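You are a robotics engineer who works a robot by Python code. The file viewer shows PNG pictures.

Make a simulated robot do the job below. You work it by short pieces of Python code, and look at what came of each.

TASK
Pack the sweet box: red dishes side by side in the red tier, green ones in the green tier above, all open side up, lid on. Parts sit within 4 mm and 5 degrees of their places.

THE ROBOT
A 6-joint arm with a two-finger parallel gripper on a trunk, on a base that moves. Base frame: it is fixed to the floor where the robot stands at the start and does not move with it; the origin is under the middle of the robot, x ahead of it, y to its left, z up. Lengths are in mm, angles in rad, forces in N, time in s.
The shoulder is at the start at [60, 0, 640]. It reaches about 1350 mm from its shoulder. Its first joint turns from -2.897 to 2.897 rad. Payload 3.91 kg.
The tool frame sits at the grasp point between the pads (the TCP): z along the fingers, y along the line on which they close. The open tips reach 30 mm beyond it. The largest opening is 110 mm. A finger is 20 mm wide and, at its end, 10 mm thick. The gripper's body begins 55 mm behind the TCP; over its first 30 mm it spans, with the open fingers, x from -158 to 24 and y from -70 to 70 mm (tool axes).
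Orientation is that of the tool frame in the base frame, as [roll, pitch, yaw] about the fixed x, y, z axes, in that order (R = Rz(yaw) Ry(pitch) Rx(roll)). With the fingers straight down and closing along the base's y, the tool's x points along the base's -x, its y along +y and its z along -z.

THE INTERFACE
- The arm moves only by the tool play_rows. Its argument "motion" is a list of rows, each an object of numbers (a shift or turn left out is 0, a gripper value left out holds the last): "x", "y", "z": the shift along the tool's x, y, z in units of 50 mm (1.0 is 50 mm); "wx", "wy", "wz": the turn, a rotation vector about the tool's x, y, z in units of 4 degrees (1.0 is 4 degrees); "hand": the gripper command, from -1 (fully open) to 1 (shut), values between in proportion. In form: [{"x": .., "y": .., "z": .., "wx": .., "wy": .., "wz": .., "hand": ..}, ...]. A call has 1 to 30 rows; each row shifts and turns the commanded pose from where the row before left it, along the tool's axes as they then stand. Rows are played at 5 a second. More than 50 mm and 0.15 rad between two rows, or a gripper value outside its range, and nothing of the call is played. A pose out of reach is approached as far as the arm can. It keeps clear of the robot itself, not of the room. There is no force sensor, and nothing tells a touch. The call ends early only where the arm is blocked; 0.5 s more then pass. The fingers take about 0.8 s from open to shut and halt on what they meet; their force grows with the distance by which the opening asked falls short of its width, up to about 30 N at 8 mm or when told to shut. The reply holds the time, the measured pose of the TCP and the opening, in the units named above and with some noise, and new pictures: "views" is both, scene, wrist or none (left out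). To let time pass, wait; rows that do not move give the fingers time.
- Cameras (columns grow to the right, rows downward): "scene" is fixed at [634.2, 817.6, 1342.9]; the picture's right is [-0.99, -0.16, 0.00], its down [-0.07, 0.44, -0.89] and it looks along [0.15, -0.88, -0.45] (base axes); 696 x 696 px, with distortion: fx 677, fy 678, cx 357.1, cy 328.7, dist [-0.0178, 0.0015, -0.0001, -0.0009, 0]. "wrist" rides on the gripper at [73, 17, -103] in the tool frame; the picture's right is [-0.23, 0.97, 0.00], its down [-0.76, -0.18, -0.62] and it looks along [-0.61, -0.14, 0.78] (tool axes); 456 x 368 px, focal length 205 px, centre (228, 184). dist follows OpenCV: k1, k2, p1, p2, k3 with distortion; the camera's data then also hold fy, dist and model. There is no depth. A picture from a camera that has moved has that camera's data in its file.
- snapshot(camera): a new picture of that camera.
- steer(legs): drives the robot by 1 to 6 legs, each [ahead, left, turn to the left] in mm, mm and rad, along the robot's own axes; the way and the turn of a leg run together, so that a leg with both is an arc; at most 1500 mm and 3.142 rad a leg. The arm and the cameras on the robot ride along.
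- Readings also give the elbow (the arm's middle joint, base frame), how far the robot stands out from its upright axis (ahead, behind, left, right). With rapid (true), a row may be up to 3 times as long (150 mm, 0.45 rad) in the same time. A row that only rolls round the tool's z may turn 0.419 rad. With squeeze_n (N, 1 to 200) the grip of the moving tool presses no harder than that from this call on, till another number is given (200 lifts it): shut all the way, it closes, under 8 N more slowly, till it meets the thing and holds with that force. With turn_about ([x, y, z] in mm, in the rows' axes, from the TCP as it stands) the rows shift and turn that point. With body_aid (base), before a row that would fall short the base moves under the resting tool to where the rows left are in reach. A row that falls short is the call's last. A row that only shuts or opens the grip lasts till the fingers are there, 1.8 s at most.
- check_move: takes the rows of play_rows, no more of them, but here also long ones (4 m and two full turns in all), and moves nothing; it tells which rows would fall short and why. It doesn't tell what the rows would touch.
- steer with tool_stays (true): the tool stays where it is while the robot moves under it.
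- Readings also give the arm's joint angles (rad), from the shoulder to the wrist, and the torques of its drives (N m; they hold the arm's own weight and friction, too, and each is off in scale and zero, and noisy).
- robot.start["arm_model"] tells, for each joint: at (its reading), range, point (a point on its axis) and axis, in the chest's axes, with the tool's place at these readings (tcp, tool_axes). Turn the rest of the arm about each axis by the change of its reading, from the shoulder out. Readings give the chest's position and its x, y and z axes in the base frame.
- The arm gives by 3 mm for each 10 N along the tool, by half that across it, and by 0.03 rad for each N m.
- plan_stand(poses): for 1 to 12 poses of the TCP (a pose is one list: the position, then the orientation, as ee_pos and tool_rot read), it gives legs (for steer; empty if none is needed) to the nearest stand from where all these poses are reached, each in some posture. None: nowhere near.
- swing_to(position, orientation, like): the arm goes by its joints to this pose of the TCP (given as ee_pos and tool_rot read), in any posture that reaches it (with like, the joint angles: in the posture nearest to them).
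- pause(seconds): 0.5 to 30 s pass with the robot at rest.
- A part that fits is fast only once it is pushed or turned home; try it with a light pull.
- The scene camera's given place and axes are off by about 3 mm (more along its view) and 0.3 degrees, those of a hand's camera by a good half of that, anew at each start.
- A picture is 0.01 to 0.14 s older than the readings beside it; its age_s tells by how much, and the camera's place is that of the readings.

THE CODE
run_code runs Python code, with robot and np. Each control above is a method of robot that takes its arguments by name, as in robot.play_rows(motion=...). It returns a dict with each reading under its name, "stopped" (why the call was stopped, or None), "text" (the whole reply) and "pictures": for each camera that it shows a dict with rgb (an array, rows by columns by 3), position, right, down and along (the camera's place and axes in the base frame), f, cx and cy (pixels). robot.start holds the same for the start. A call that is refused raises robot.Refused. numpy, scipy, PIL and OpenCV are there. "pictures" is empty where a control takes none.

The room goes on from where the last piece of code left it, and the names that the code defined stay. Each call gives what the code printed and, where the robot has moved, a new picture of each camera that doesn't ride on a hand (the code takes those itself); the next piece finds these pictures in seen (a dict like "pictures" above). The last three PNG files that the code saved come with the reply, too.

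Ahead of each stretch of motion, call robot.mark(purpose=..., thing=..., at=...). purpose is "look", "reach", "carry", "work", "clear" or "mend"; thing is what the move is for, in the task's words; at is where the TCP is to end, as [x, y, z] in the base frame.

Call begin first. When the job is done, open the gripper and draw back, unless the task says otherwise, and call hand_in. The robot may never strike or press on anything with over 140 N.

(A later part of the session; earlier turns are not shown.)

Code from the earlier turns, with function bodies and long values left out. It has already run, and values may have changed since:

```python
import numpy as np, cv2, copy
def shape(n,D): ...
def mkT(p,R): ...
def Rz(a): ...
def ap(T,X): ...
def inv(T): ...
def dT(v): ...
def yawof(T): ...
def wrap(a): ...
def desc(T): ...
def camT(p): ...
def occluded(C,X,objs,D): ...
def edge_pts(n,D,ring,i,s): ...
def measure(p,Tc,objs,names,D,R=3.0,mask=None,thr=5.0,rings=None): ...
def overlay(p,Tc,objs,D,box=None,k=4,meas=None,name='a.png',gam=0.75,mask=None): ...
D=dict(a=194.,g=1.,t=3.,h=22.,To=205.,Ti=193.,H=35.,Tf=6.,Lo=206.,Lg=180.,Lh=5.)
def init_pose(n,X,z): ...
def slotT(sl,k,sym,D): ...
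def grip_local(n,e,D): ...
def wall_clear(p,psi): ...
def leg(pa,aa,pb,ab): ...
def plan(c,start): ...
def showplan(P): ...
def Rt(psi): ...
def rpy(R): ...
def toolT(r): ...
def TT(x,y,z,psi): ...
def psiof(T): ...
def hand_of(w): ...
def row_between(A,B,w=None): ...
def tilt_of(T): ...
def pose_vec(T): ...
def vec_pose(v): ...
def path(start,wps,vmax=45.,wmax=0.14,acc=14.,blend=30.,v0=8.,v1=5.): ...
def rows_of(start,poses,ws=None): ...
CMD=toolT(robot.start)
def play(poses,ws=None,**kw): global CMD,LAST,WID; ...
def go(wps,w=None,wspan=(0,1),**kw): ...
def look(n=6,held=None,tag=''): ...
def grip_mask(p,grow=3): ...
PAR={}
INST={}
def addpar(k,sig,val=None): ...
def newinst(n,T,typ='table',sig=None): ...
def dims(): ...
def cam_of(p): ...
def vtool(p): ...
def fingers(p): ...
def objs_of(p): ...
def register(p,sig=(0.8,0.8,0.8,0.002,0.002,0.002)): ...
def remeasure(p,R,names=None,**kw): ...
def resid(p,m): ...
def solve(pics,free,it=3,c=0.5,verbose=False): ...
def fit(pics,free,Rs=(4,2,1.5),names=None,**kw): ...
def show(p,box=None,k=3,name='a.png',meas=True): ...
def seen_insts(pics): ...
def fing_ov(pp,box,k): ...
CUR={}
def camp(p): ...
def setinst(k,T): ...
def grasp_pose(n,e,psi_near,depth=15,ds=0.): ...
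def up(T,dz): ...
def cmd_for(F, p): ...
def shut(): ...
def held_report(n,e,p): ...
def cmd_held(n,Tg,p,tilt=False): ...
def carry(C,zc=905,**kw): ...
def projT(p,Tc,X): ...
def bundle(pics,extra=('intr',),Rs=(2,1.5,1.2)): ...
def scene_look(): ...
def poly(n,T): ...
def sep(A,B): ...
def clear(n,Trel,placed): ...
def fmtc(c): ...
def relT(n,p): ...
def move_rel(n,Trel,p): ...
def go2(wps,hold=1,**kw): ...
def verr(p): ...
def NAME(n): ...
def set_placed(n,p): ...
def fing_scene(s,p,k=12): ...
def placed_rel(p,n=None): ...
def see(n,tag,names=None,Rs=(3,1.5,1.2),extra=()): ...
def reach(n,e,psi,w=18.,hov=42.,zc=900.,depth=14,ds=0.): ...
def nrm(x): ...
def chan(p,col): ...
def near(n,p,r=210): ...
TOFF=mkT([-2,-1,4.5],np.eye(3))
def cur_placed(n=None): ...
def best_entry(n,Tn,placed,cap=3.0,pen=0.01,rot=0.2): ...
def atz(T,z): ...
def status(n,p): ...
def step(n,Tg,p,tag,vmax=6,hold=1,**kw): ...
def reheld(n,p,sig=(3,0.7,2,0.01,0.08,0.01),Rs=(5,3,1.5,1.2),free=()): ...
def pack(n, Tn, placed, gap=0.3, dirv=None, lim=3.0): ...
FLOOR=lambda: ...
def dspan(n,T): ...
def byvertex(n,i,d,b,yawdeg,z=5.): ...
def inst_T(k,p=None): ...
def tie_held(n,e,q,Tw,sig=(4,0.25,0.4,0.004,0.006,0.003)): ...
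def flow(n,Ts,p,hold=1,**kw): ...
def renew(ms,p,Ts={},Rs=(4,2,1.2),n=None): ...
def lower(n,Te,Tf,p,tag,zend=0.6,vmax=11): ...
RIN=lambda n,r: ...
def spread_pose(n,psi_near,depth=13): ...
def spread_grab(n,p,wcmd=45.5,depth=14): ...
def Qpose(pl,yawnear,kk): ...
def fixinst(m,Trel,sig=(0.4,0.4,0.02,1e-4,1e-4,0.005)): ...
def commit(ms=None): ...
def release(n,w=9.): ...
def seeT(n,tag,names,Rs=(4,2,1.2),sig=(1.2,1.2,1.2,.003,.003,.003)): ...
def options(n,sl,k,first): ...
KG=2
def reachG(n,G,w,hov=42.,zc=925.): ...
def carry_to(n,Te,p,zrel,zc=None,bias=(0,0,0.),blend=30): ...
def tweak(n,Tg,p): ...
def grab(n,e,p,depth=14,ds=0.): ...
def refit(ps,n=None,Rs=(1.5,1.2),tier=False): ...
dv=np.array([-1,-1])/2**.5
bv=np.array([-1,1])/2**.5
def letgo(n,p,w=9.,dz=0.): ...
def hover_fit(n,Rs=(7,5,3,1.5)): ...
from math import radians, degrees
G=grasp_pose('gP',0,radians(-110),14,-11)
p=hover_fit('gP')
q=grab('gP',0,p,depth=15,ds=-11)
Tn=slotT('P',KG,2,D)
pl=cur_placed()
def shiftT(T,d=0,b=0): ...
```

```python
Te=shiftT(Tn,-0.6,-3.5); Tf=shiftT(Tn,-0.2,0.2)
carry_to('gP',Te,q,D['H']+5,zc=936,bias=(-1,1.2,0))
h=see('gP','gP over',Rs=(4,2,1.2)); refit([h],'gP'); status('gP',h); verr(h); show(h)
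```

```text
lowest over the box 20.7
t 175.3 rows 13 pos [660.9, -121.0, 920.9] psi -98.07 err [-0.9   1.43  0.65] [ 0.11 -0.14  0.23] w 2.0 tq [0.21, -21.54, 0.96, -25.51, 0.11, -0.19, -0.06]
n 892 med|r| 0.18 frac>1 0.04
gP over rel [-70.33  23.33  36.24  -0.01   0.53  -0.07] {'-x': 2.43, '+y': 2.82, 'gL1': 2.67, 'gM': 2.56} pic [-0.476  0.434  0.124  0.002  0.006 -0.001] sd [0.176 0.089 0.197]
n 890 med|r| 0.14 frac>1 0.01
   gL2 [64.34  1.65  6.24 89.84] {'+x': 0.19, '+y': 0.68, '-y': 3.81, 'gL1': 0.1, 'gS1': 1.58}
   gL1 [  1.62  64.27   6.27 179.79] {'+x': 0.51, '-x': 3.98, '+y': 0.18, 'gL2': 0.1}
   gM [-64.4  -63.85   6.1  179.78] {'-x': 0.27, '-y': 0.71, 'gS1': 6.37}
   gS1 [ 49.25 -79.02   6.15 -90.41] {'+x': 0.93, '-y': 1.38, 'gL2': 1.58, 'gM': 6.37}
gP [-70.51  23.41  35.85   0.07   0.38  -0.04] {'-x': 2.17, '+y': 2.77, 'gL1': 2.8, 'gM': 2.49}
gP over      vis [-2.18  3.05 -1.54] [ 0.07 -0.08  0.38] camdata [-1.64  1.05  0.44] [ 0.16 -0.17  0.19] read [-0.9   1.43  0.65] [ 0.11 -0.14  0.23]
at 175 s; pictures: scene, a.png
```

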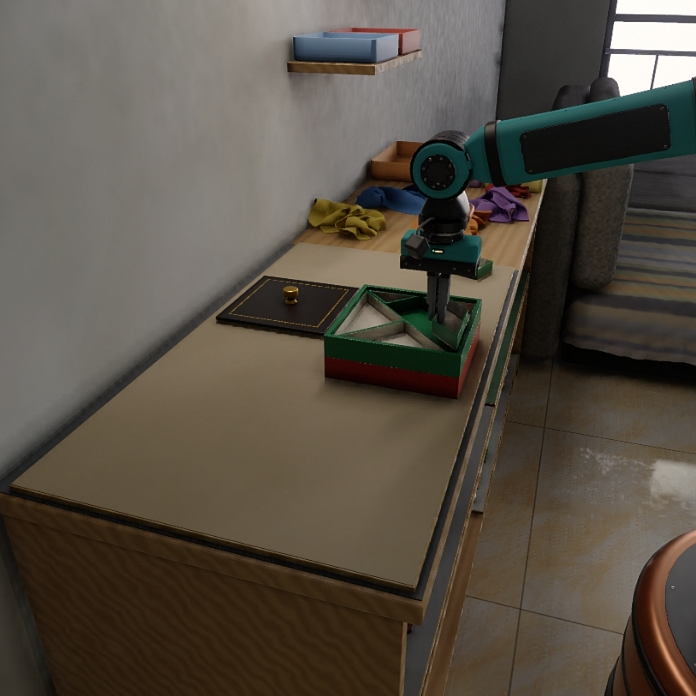

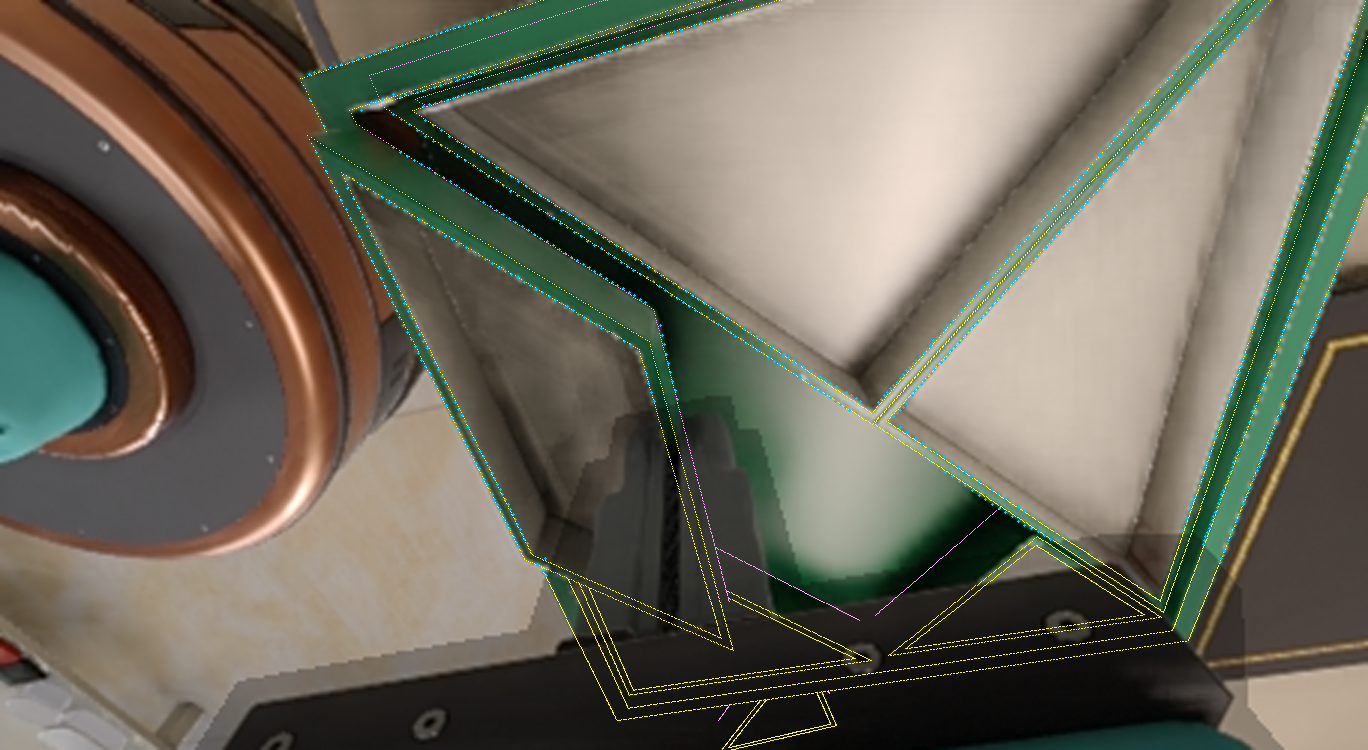

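```python
d=lower('gP',shiftT(Tn,-0.6,-2.8),Tf,h,'gP down',zend=0.6); show(d)
```

```text
t 176.9 rows 7 pos [659.0, -122.2, 891.7] psi -98.07 err [-1.67 -0.66  0.5 ] [ 0.18 -0.14  0.23] w 2.0 tq [-0.62, -22.34, 0.96, -25.21, 0.18, -0.04, -0.01]
n 982 med|r| 0.16 frac>1 0.01
gP down rel [-71.57  23.48   7.21   0.04   0.26  -0.04] {'-x': 1.15, '+y': 2.69, 'gL1': 3.5, 'gM': 1.8} pic [-0.804 -0.275 -0.666 -0.001  0.003  0.001] sd [0.107 0.041 0.133]
gP down      vis [-2.19  2.35 -1.08] [ 0.1  -0.1   0.26] camdata [-1.57  1.24  1.36] [ 0.14 -0.1   0.11] read [-1.67 -0.66  0.5 ] [ 0.18 -0.14  0.23]
at 177 s; pictures: scene, a.png
```

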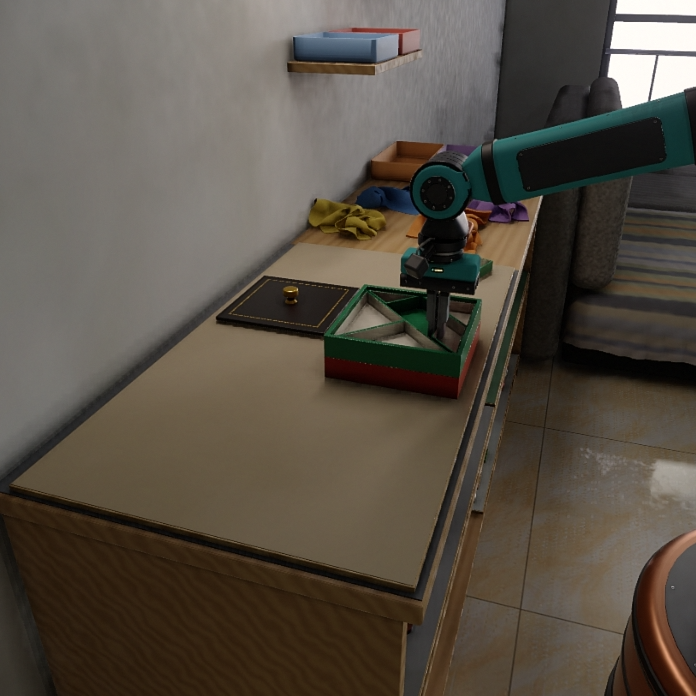

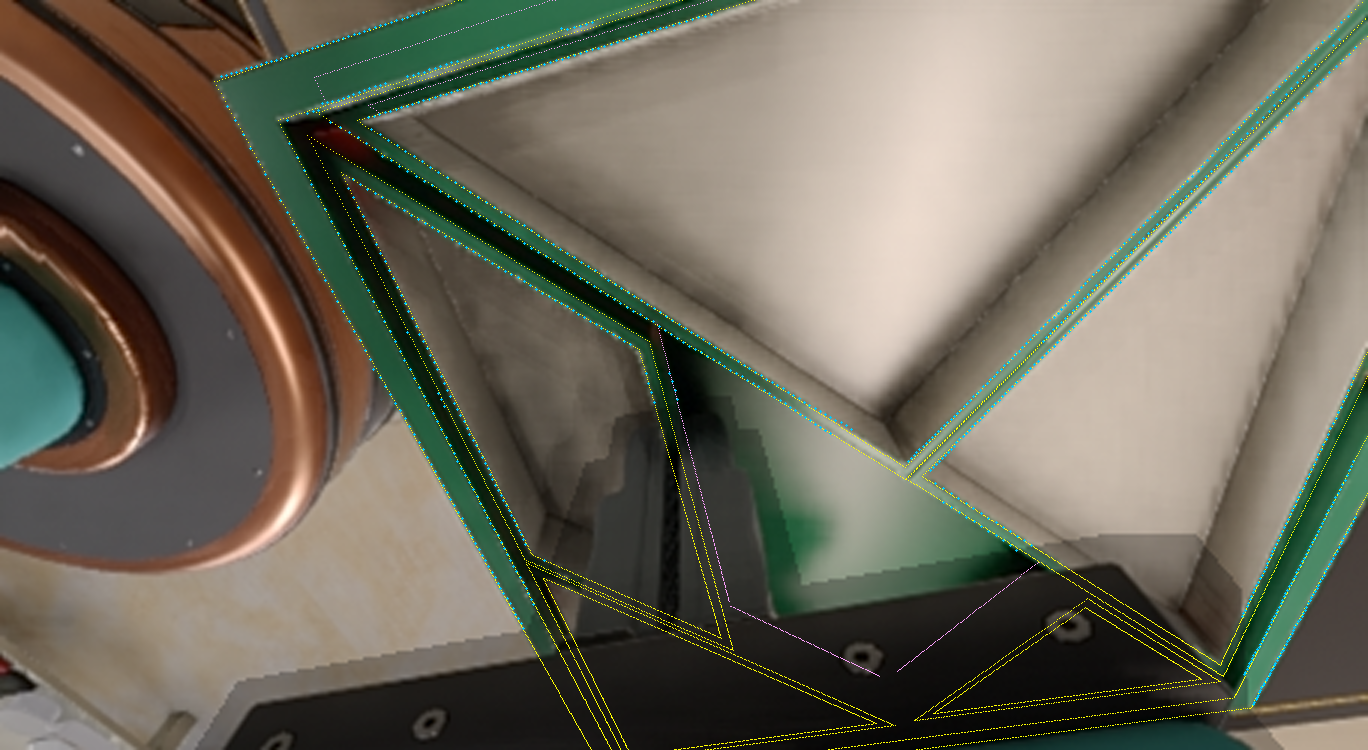

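```python
p_w=letgo('gP',d); show(p_w)
print(poly('gP',relT('gP',p_w)).round(1))
```

```text
t 178.3 rows 2 pos [659.2, -122.1, 891.5] psi -98.24 err [-1.47 -0.56  0.3 ] [ 0.    0.05 -0.04] w 10.0 tq [-0.41, -22.41, 0.77, -25.13, 0.17, -0.01, -0.03]
n 803 med|r| 0.14 frac>1 0.03
n 103 med|r| 0.18 frac>1 0.00
n 930 med|r| 0.14 frac>1 0.01
gP free [-71.58  23.99   6.18   0.2   -0.03  -0.06] moved [-0.02  0.51] {'-x': 0.93, '+y': 2.25, 'gL1': 3.15, 'gM': 2.15} (np.float64(0.7), np.float64(66.61))
[[-48.3 -45.6]
 [-48.6  47.6]
 [-94.9  93.6]
 [-94.5   0.4]]
at 178 s; pictures: scene, a.png
```

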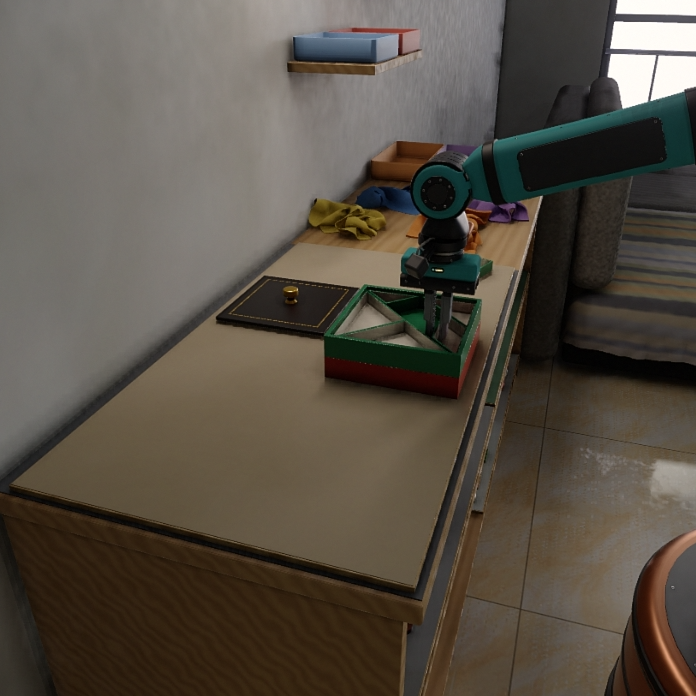

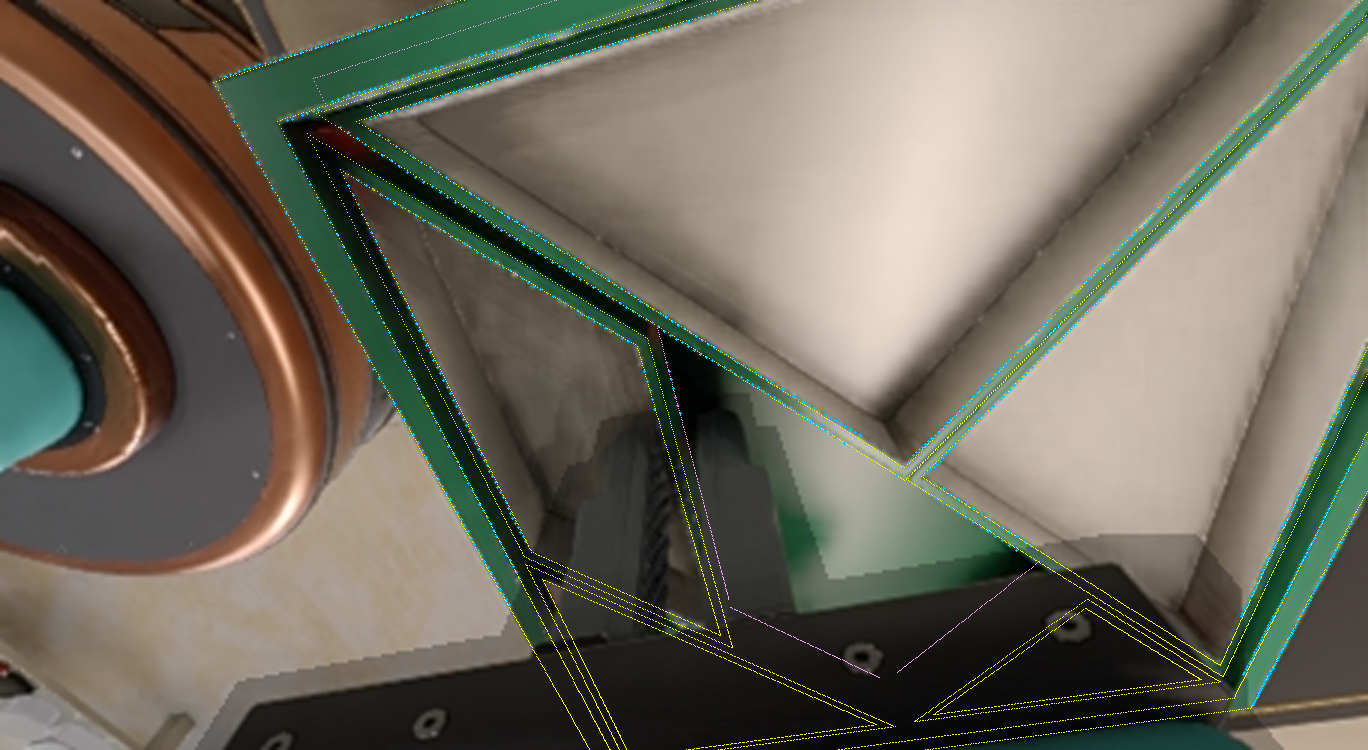

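```python
commit()
Tn=slotT('Sb',KG,0,D); print(desc(Tn)); pl=cur_placed()
for a in [(1.1,-3.5),(0.5,-3.5),(-0.2,2.4),(-0.3,2.0),(-0.5,2.5)]:
    T=byvertex('gS2',0,a[0],a[1],degrees(yawof(Tn))); print(a,desc(T)[:4],fmtc(clear('gS2',T,pl)), np.linalg.norm(T[:2,3]-Tn[:2,3]).round(2))
G=grasp_pose('gS2',2,radians(-178),14); print(pose_vec(G), degrees(psiof(G)), degrees(np.arctan2(G[1,3],G[0,3]-60)), desc(inst_T(CUR['gS2'])))
print('psi at slot', degrees(psiof(G)+wrap(yawof(inst_T(CUR['GT'])@Tn)-yawof(inst_T(CUR['gS2'])))))
print(poly('gS2',inst_T(CUR['gS2'])).round(1), poly('GT',inst_T(CUR['GT'])).round(1))
```

```text
[-31.88   0.     5.   180.     0.     0.  ]
(1.1, -3.5) [-28.97  -3.25   5.   180.  ] {'gL2': 3.65, 'gL1': 3.31, 'gM': 3.22, 'gP': 4.23} 4.37
(0.5, -3.5) [-28.54  -2.83   5.   180.  ] {'gL2': 3.05, 'gL1': 2.71, 'gM': 3.82, 'gP': 4.66} 4.37
(-0.2, 2.4) [-32.22   1.84   5.   180.  ] {'gL2': 3.35, 'gL1': 2.02, 'gM': 4.5, 'gP': 0.98} 1.87
(-0.3, 2.0) [-31.87   1.63   5.   180.  ] {'gL2': 3.0, 'gL1': 1.91, 'gM': 4.6, 'gP': 1.34} 1.63
(-0.5, 2.5) [-32.08   2.12   5.   180.  ] {'gL2': 3.22, 'gL1': 1.72, 'gM': 4.8, 'gP': 1.13} 2.13
[ 641.403 -326.696  847.816   -3.119    0.       0.       0.   ] -178.72373665850597 -29.332073286264805 [ 640.95 -306.24  810.99  136.28    0.     -0.  ]
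psi at slot -143.17401074148373
[[ 663.1 -327.4]
 [ 661.7 -262.8]
 [ 598.4 -328.9]] [[ 589.9 -226.1]
 [ 792.5 -255.2]
 [ 821.6  -52.6]
 [ 619.   -23.5]]
at 178 s; pictures: none, as the robot has not moved
```

```python
reachG('gS2',G,16,zc=928); p=hover_fit('gS2'); show(p)
```

```text
t 182.0 rows 15 pos [641.0, -327.4, 890.3] psi -178.80 err [-0.4  -0.7   0.48] [-0.07  0.21  0.  ] w 15.8 tq [-0.28, -24.94, 1.1, -25.24, 0.18, 0.01, -0.03]
n 206 med|r| 0.10 frac>1 0.02
n 205 med|r| 0.09 frac>1 0.00
gS2 moved by [-0.47 -0.81  0.    0.05] pic [ 0.244 -0.137  0.368 -0.    -0.     0.   ]
at 182 s; pictures: scene, a.png
```

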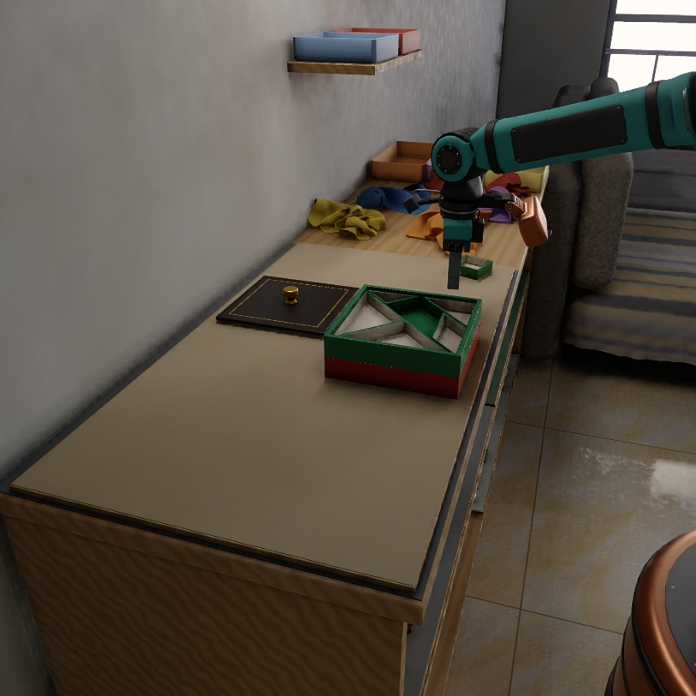

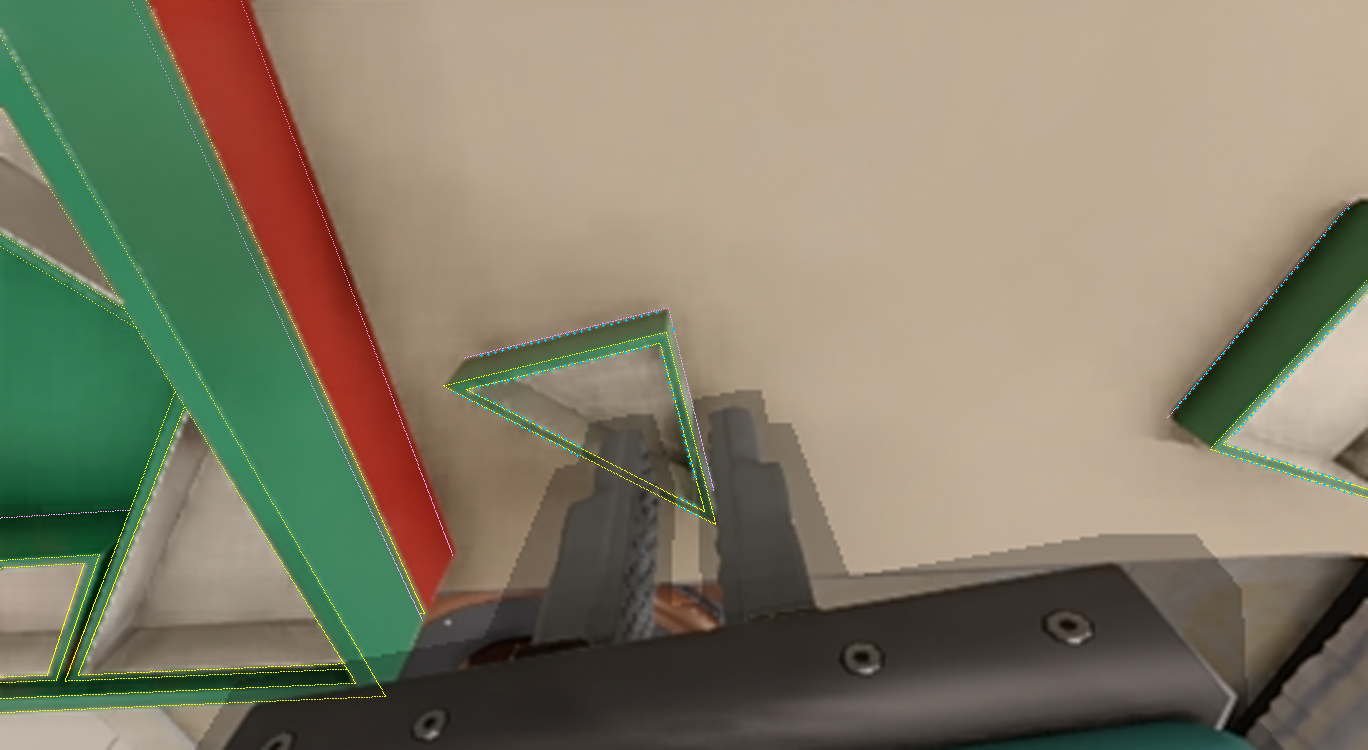

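```python
q=grab('gS2',2,p,depth=15); show(q)
```

```text
shift [ -0.    0.5 -41.9] 0.3
t 183.9 rows 7 pos [641.0, -326.5, 849.7] psi -178.28 err [-0.37 -0.31  1.78] [0.17 0.02 0.  ] w 1.8 tq [0.17, -25.55, 1.05, -24.81, 0.24, 0.01, -0.06]
n 440 med|r| 0.44 frac>1 0.24
n 100 med|r| 0.10 frac>1 0.03
[-0.184 -0.02  -0.01   0.    -0.001 -0.   ] [0.203 0.196 0.316 0.004 0.006 0.003]
rim point in finger frame [ 0.15 -0.02 15.68] depth 14.3 wall yaw -0.02 tilt [0.07 0.01]
gS2 shut     vis [-0.75 -0.09 -0.42] [-0.2  -0.08  0.05] camdata [-1.58  0.82  0.2 ] [ 0.05 -0.13 -0.02] read [-0.37 -0.31  1.78] [0.17 0.02 0.  ]
at 184 s; pictures: scene, a.png
```

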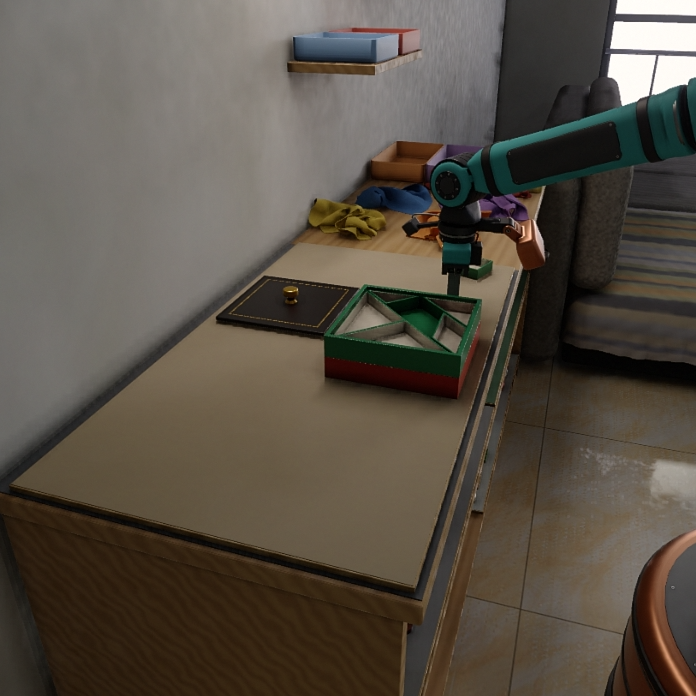

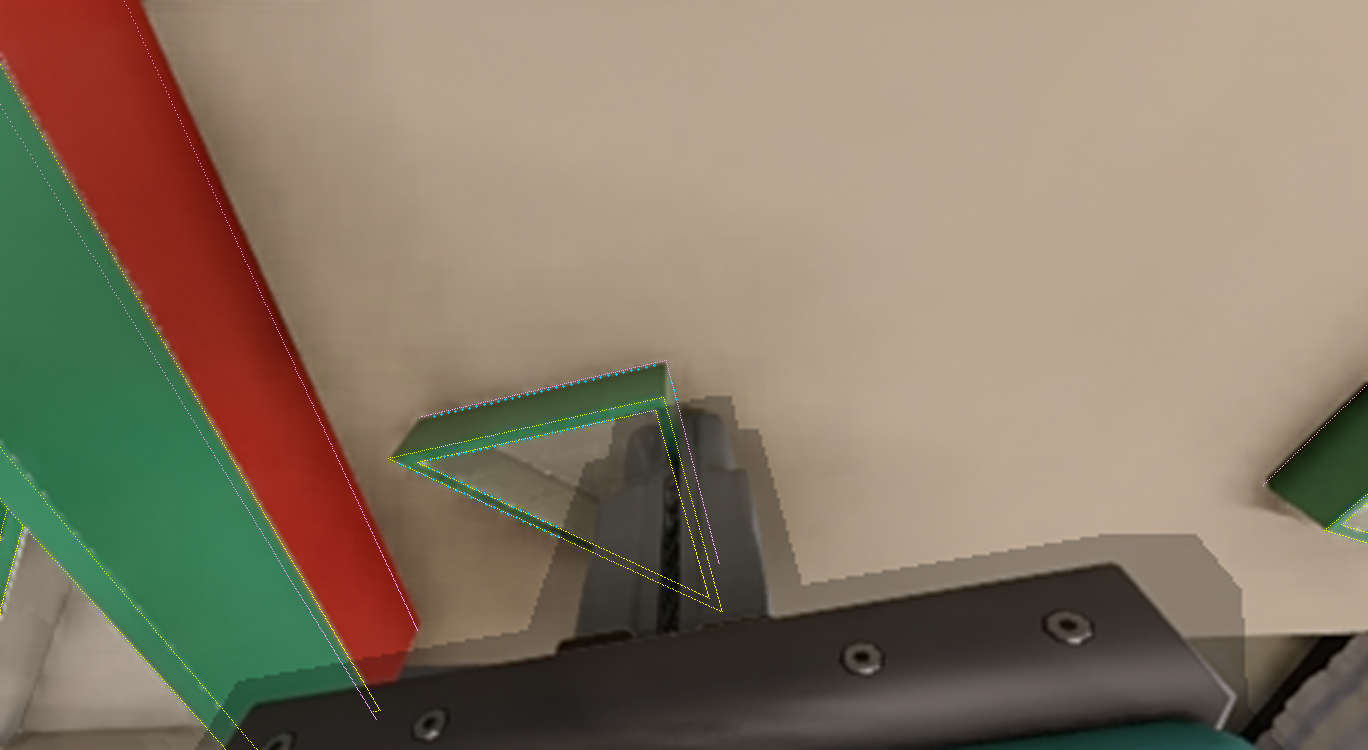

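```python
Te=byvertex('gS2',0,1.0,-3.0,180); Tf=byvertex('gS2',0,-0.1,2.4,180)
carry_to('gS2',Te,q,D['H']+5,zc=936,bias=(-1,1.5,-0.5),blend=24)
h=see('gS2','gS2 over',Rs=(4,2,1.2)); refit([h],'gS2'); status('gS2',h); verr(h); show(h)
```

```text
lowest over the box 12.3
t 186.4 rows 11 pos [689.3, -154.1, 921.3] psi -143.22 err [-0.29  1.82  0.77] [-0.02 -0.13 -0.17] w 1.8 tq [-0.47, -24.31, 0.72, -25.27, 0.15, -0.07, -0.01]
n 1387 med|r| 0.21 frac>1 0.01
gS2 over rel [ -28.62   -1.39   37.03 -179.94   -0.14    0.24] {'gL2': 2.07, 'gL1': 1.73, 'gM': 4.8, 'gP': 4.63} pic [-0.241 -0.379 -1.709 -0.    -0.001  0.002] sd [0.089 0.095 0.064]
n 1426 med|r| 0.15 frac>1 0.01
   gL2 [64.31  1.86  6.24 89.86] {'+x': 0.25, '+y': 0.46, '-y': 4.03, 'gL1': -0.09, 'gS1': 1.95}
   gL1 [  1.75  64.45   6.27 179.77] {'+x': 0.37, '-x': 4.12, '+y': -0.04, 'gL2': -0.09, 'gP': 3.21}
   gM [-64.54 -63.77   6.1  179.74] {'-x': 0.1, '-y': 0.73, 'gS1': 6.28, 'gP': 2.32}
   gS1 [ 48.99 -79.01   6.15 -90.28] {'+x': 1.15, '-y': 1.49, 'gL2': 1.95, 'gM': 6.28}
   gP [-71.65  24.31   6.18   0.25] {'-x': 0.8, '+y': 1.95, 'gL1': 3.21, 'gM': 2.32}
gS2 [ -28.62   -1.21   37.01 -179.95   -0.11    0.33] {'gL2': 2.05, 'gL1': 1.8, 'gM': 4.98, 'gP': 4.64}
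gS2 over     vis [-0.19  3.26 -0.65] [ 0.05 -0.37 -0.08] camdata [-1.11  2.55  2.84] [ 0.06 -0.26 -0.04] read [-0.29  1.82  0.77] [-0.02 -0.13 -0.17]
at 186 s; pictures: scene, a.png
```

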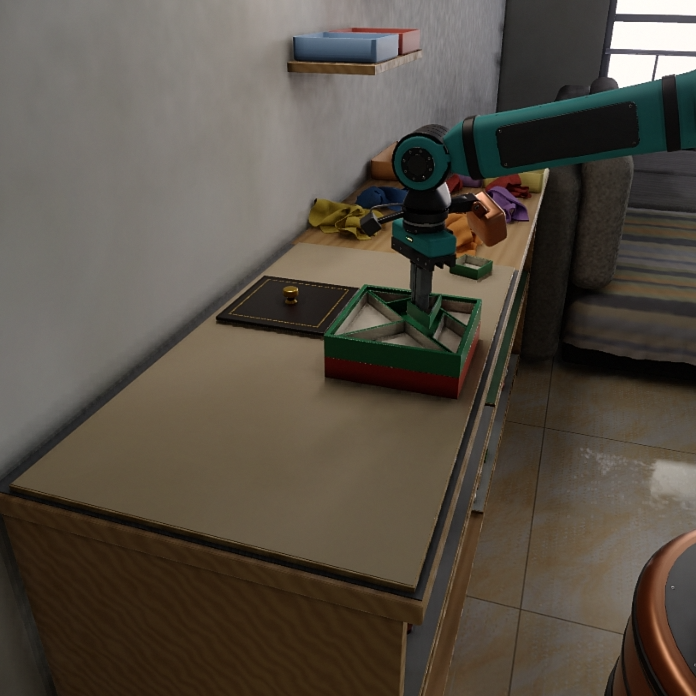

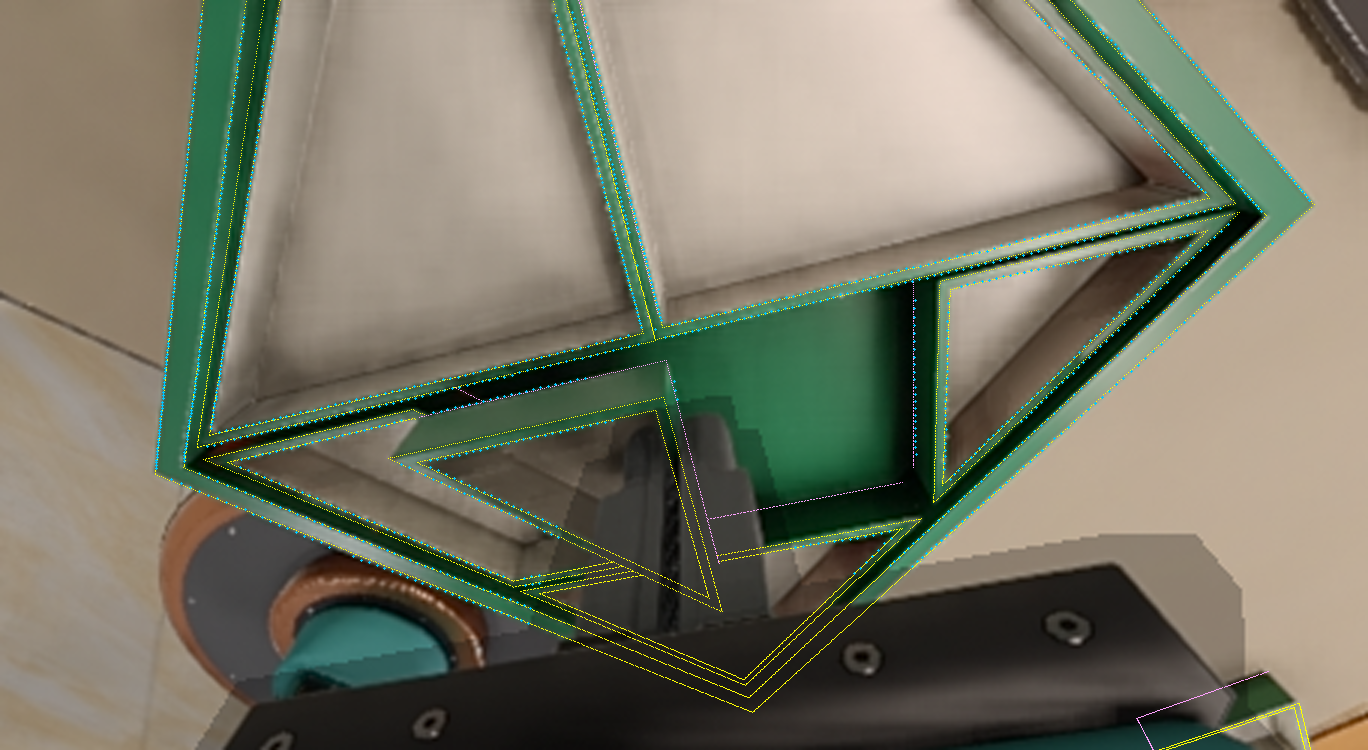

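```python
d=lower('gS2',byvertex('gS2',0,1.0,-2.5,180),Tf,h,'gS2 down',zend=0.6); show(d)
A=poly('gS2',relT('gS2',d)); print((A@bv).round(2),(A@dv).round(2), (poly('gS1',relT('gS1',d))@bv).round(2))
```

```text
t 188.1 rows 7 pos [685.0, -152.6, 890.6] psi -143.22 err [-1.34 -0.11  0.28] [ 0.03 -0.13 -0.17] w 1.8 tq [-0.66, -23.6, 1.08, -24.67, 0.14, 0.12, -0.03]
n 1570 med|r| 0.18 frac>1 0.06
gS2 down rel [-33.14   0.49   6.04 179.98  -0.16   0.22] {'gL2': 4.51, 'gL1': 3.83, 'gM': 2.93, 'gP': 0.06} pic [-0.424  0.728 -1.048 -0.001 -0.001  0.001] sd [0.046 0.055 0.057]
gS2 down     vis [-1.26  2.04 -1.42] [ 0.03 -0.26 -0.15] camdata [-1.96  0.47  1.4 ] [ 0.07 -0.21 -0.06] read [-1.34 -0.11  0.28] [ 0.03 -0.13 -0.17]
[ 2.09 66.79  2.11] [ 1.41  1.39 66.11] [ -68.93  -68.62 -133.63]
at 188 s; pictures: scene, a.png
```

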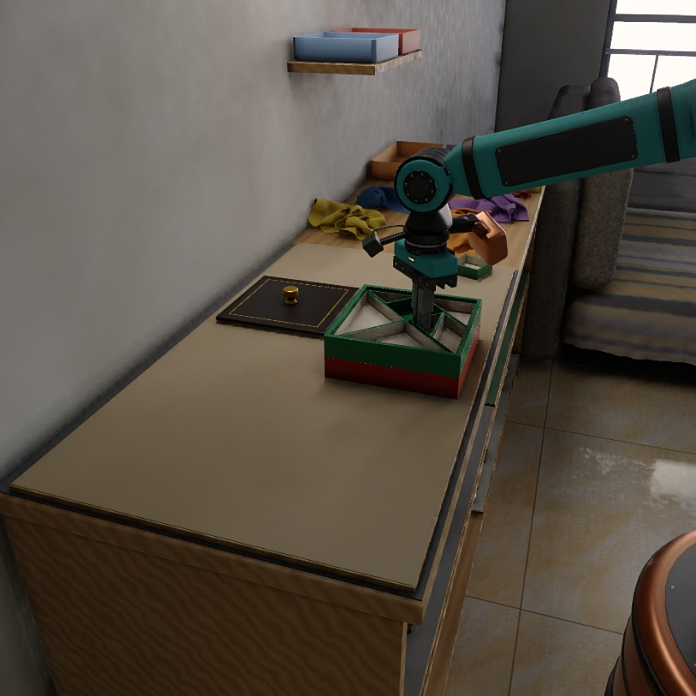

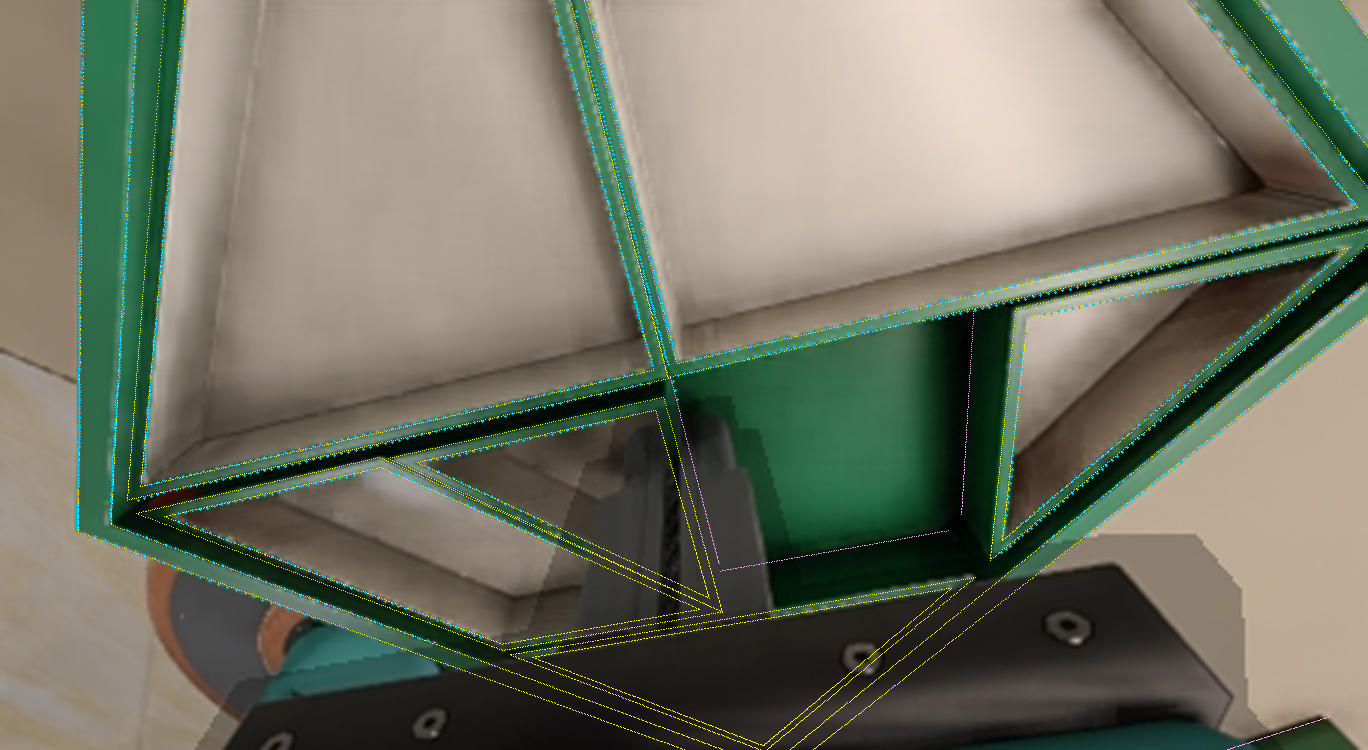

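```python
p_x=letgo('gS2',d); refit([p_x]); status(None,p_x); show(p_x)
A=poly('gS2',relT('gS2',p_x)); print((A@bv).round(2),(A@dv).round(2), (poly('gS1',relT('gS1',p_x))@bv).round(2))
```

```text
t 188.9 rows 2 pos [686.1, -151.2, 890.9] psi -143.22 err [-0.24  1.29  0.58] [ 0.03 -0.04 -0.1 ] w 9.7 tq [-0.38, -23.93, 0.95, -25.11, 0.15, -0.01, -0.01]
n 1499 med|r| 0.17 frac>1 0.06
n 39 med|r| 0.09 frac>1 0.00
n 1556 med|r| 0.17 frac>1 0.06
gS2 free [ -33.24    0.62    6.18 -179.98   -0.03   -0.06] moved [-0.09  0.13] {'gL2': 4.55, 'gL1': 3.79, 'gM': 2.97, 'gP': -0.0} (np.float64(1.38), np.float64(66.07))
n 1532 med|r| 0.13 frac>1 0.05
   gL2 [64.25  1.74  6.24 89.76] {'+x': 0.16, '+y': 0.64, '-y': 3.85, 'gL1': -0.04, 'gS1': 1.95, 'gS2': 4.58}
   gL1 [  1.75  64.32   6.27 179.8 ] {'+x': 0.38, '-x': 4.11, '+y': 0.15, 'gL2': -0.04, 'gP': 3.36, 'gS2': 3.86}
   gM [-64.4  -63.85   6.1  179.78] {'-x': 0.27, '-y': 0.71, 'gS1': 5.89, 'gP': 2.07, 'gS2': 2.79}
   gS1 [ 48.74 -79.06   6.15 -90.18] {'+x': 1.37, '-y': 1.53, 'gL2': 1.95, 'gM': 5.89}
   gP [-71.55  23.84   6.18   0.28] {'-x': 0.86, '+y': 2.43, 'gL1': 3.36, 'gM': 2.07, 'gS2': -0.22}
   gS2 [ -33.3     0.5     6.18 -179.99] {'gL2': 4.58, 'gL1': 3.86, 'gM': 2.79, 'gP': -0.22}
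[ 2.22 66.92  2.21] [ 1.51  1.51 66.2 ] [ -68.75  -68.55 -133.44]
at 189 s; pictures: scene, a.png
```

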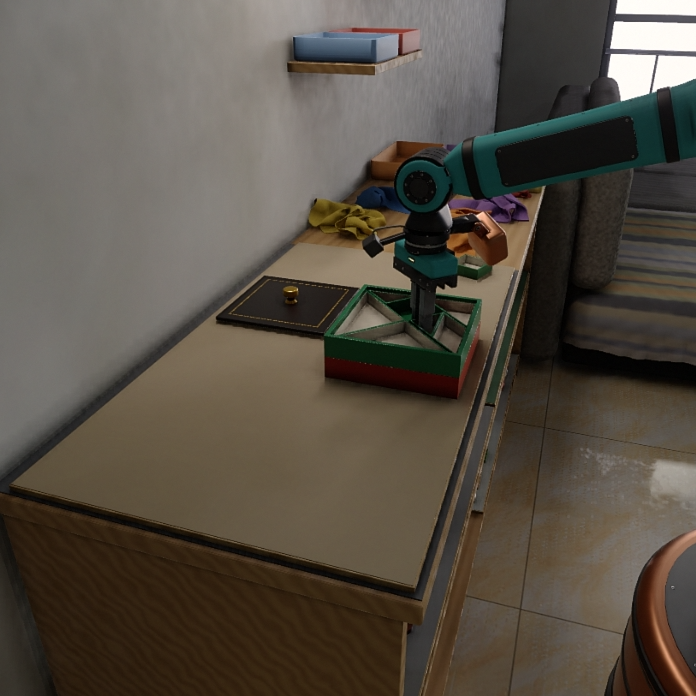

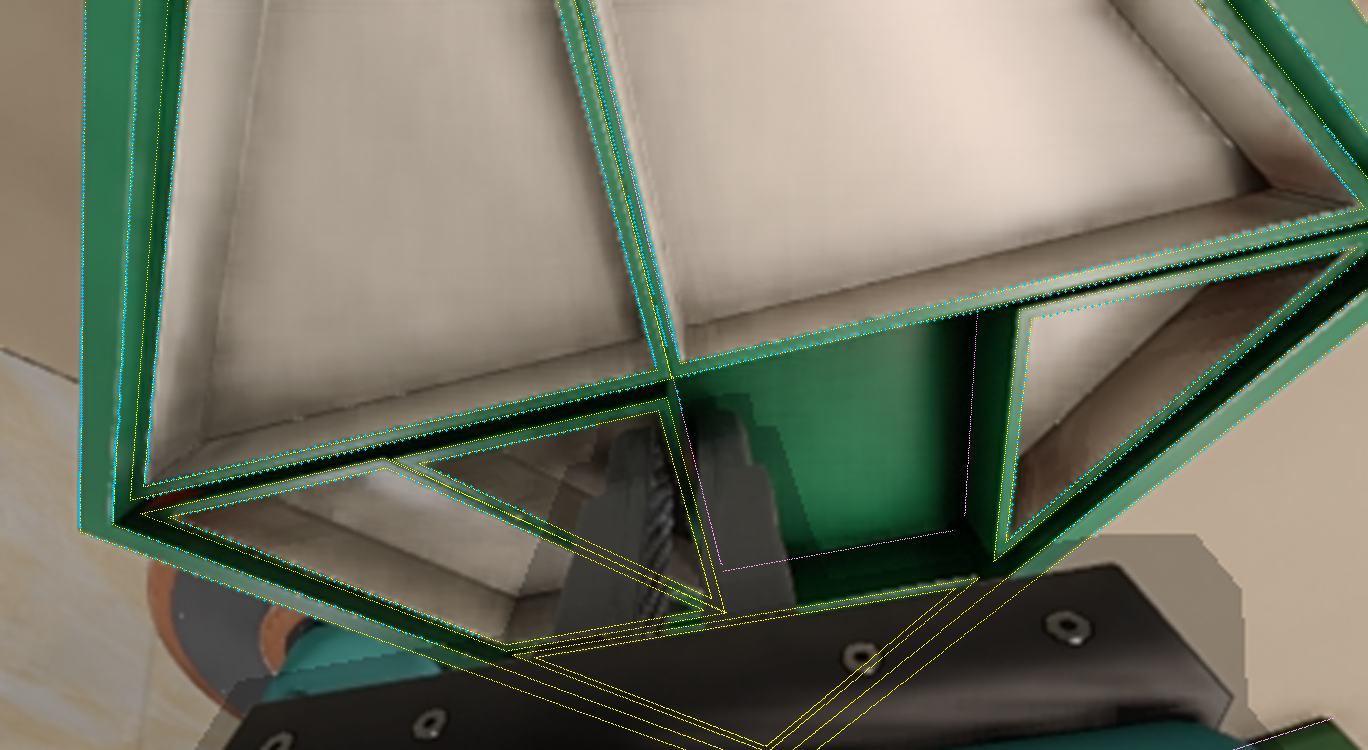

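```python
commit()
G=spread_pose('gQ',radians(-119)); print(pose_vec(G),degrees(psiof(G)),desc(inst_T(CUR['gQ'])))
reachG('gQ',G,28,zc=928); p=hover_fit('gQ'); show(p)
```

```text
[ 607.818 -524.121  848.816   -2.067    0.       0.       0.   ] -118.45576705642048 [ 607.82 -524.12  810.99   16.54    0.      0.  ]
t 192.5 rows 13 pos [606.6, -524.7, 889.7] psi -118.58 err [-1.22 -0.58 -1.12] [-0.12 -0.03  0.19] w 27.5 tq [-0.14, -31.43, 0.85, -25.4, 0.2, -0.14, 0.02]
n 138 med|r| 0.33 frac>1 0.14
n 138 med|r| 0.11 frac>1 0.00
gQ moved by [-1.39  0.39  0.   -0.13] pic [ 0.002 -0.     1.253  0.    -0.     0.   ]
at 192 s; pictures: scene, a.png
```

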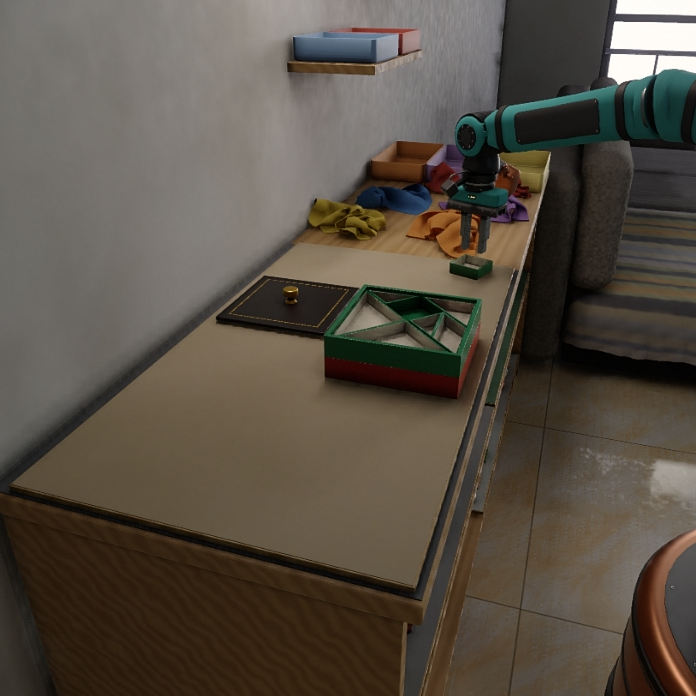

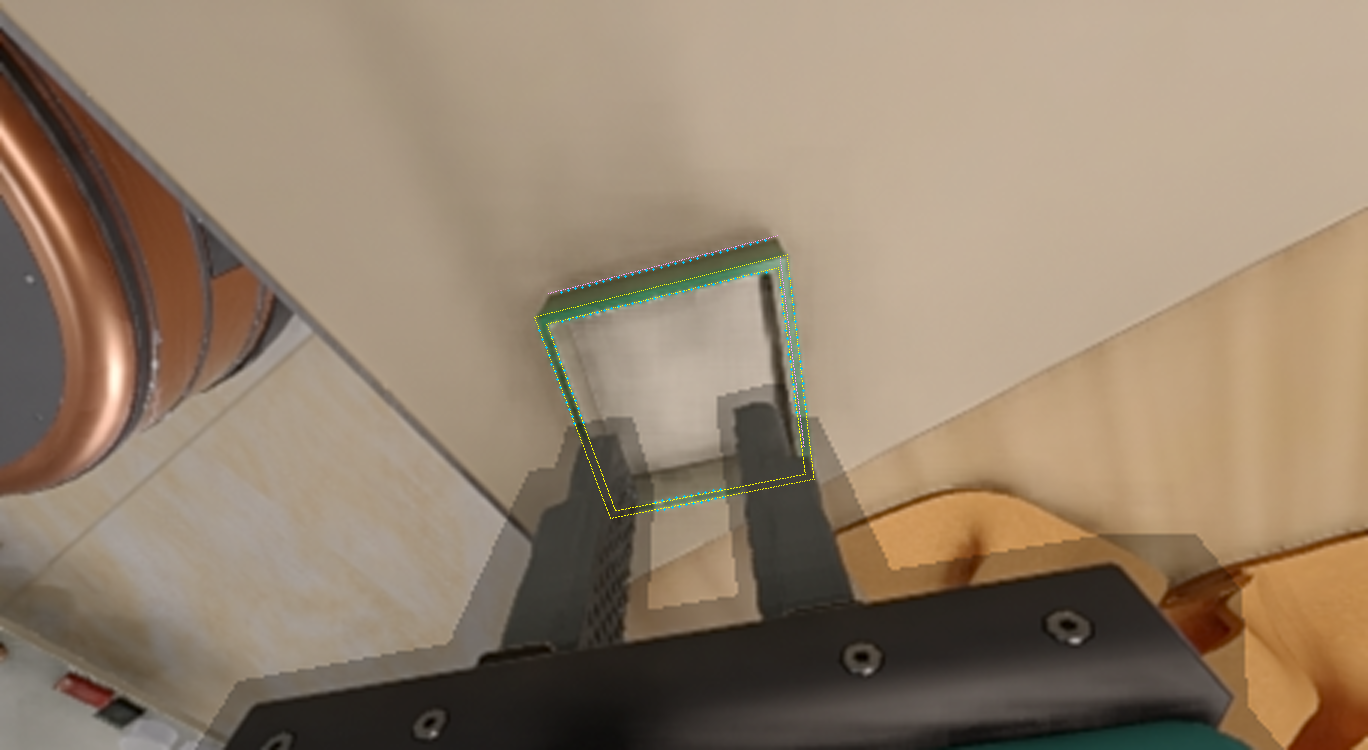

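```python
def spread_grab(n,p,wcmd=45.5,depth=14):
    G=spread_pose(n,psiof(CMD),depth); C=cmd_for(G,p); print('shift',(C[:3,3]-CMD[:3,3]).round(1),np.degrees(psiof(C)-psiof(CMD)).round(1))
    ps=path(CMD,[up(C,22),C],blend=10,vmax=25,acc=7,v0=6,v1=2)
    play(ps+[C,C,C],[None]*len(ps)+[32,38,wcmd])
    q=register(look(tag=n+' spread'),sig=(1.5,1.5,1.5,.003,.003,.003)); Tw=inst_T(CUR[n]); q['skip']=[m for m in CUR if m not in near(n,q)]
    Tf=inv(fingers(q))@Tw; h=shape(n,D)[2]; r=ap(Tf,[0,0,h])[0]
    k=newinst(n,mkT(-Tf[:3,:3]@[0,0,h],Tf[:3,:3]),'held',sig=(4,1.0,0.8,0.01,0.02,0.03)); INST[k]['F']=TOFF@mkT([r[0],0,r[2]],np.eye(3)); q['inst'][n]=k
    fit([q],[k],Rs=(5,3,1.5,1.2),names=[n]); T=inv(fingers(q))@inst_T(k,q); print(PAR[k],ap(T,[0,0,h]),np.degrees(yawof(T))); verr(q); return q
q=spread_grab('gQ',p); show(q)
Tq=inv(inst_T(CUR['GT']))@inst_T(q['inst']['gQ'],q); print(desc(Tq))
c=[slotT('Q',KG,s,D) for s in range(4)]; Tn=min(c,key=lambda T:abs(wrap(yawof(T)-yawof(Tq)+radians(25)))); pl=cur_placed()
Te=best_entry('gQ',Tn,pl,cap=4,pen=0.002); print(desc(Tn),desc(Te),fmtc(clear('gQ',Te,pl)),fmtc(clear('gQ',Tn,pl)))
```

```text
shift [  1.1  -0.2 -40.4] -0.1
t 199.1 rows 8 pos [609.2, -523.7, 848.6] psi -118.52 err [ 0.26  0.58 -1.79] [-0.    0.2   0.13] w 40.7 tq [-0.25, -32.01, 1.11, -24.74, 0.13, -0.21, -0.03]
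n 137 med|r| 0.18 frac>1 0.00
[ 0.988 -0.157 -0.     0.001 -0.006 -0.   ] [[-1.647 -0.157 16.77 ]] 44.95678811229434
gQ spread    vis [ 0.46  1.93 -1.81] [-0.09  0.14  0.18] camdata [-0.19  0.69 -0.04] [0.   0.11 0.2 ] read [ 0.26  0.58 -1.79] [-0.    0.2   0.13]
[ -41.72 -394.36  -35.67   24.61    0.14    0.27]
[ -0.   -47.82   5.    -0.     0.     0.  ] [  0.31 -46.92   5.    -0.07   0.    -0.  ] {'-y': 2.29, 'gL2': 2.38, 'gL1': 2.4, 'gM': 3.13, 'gS1': 2.24, 'gP': 2.19, 'gS2': 2.61} {'-y': 1.39, 'gL2': 3.19, 'gL1': 3.36, 'gM': 2.24, 'gS1': 1.78, 'gP': 2.59, 'gS2': 3.07}
at 199 s; pictures: scene, a.png
```

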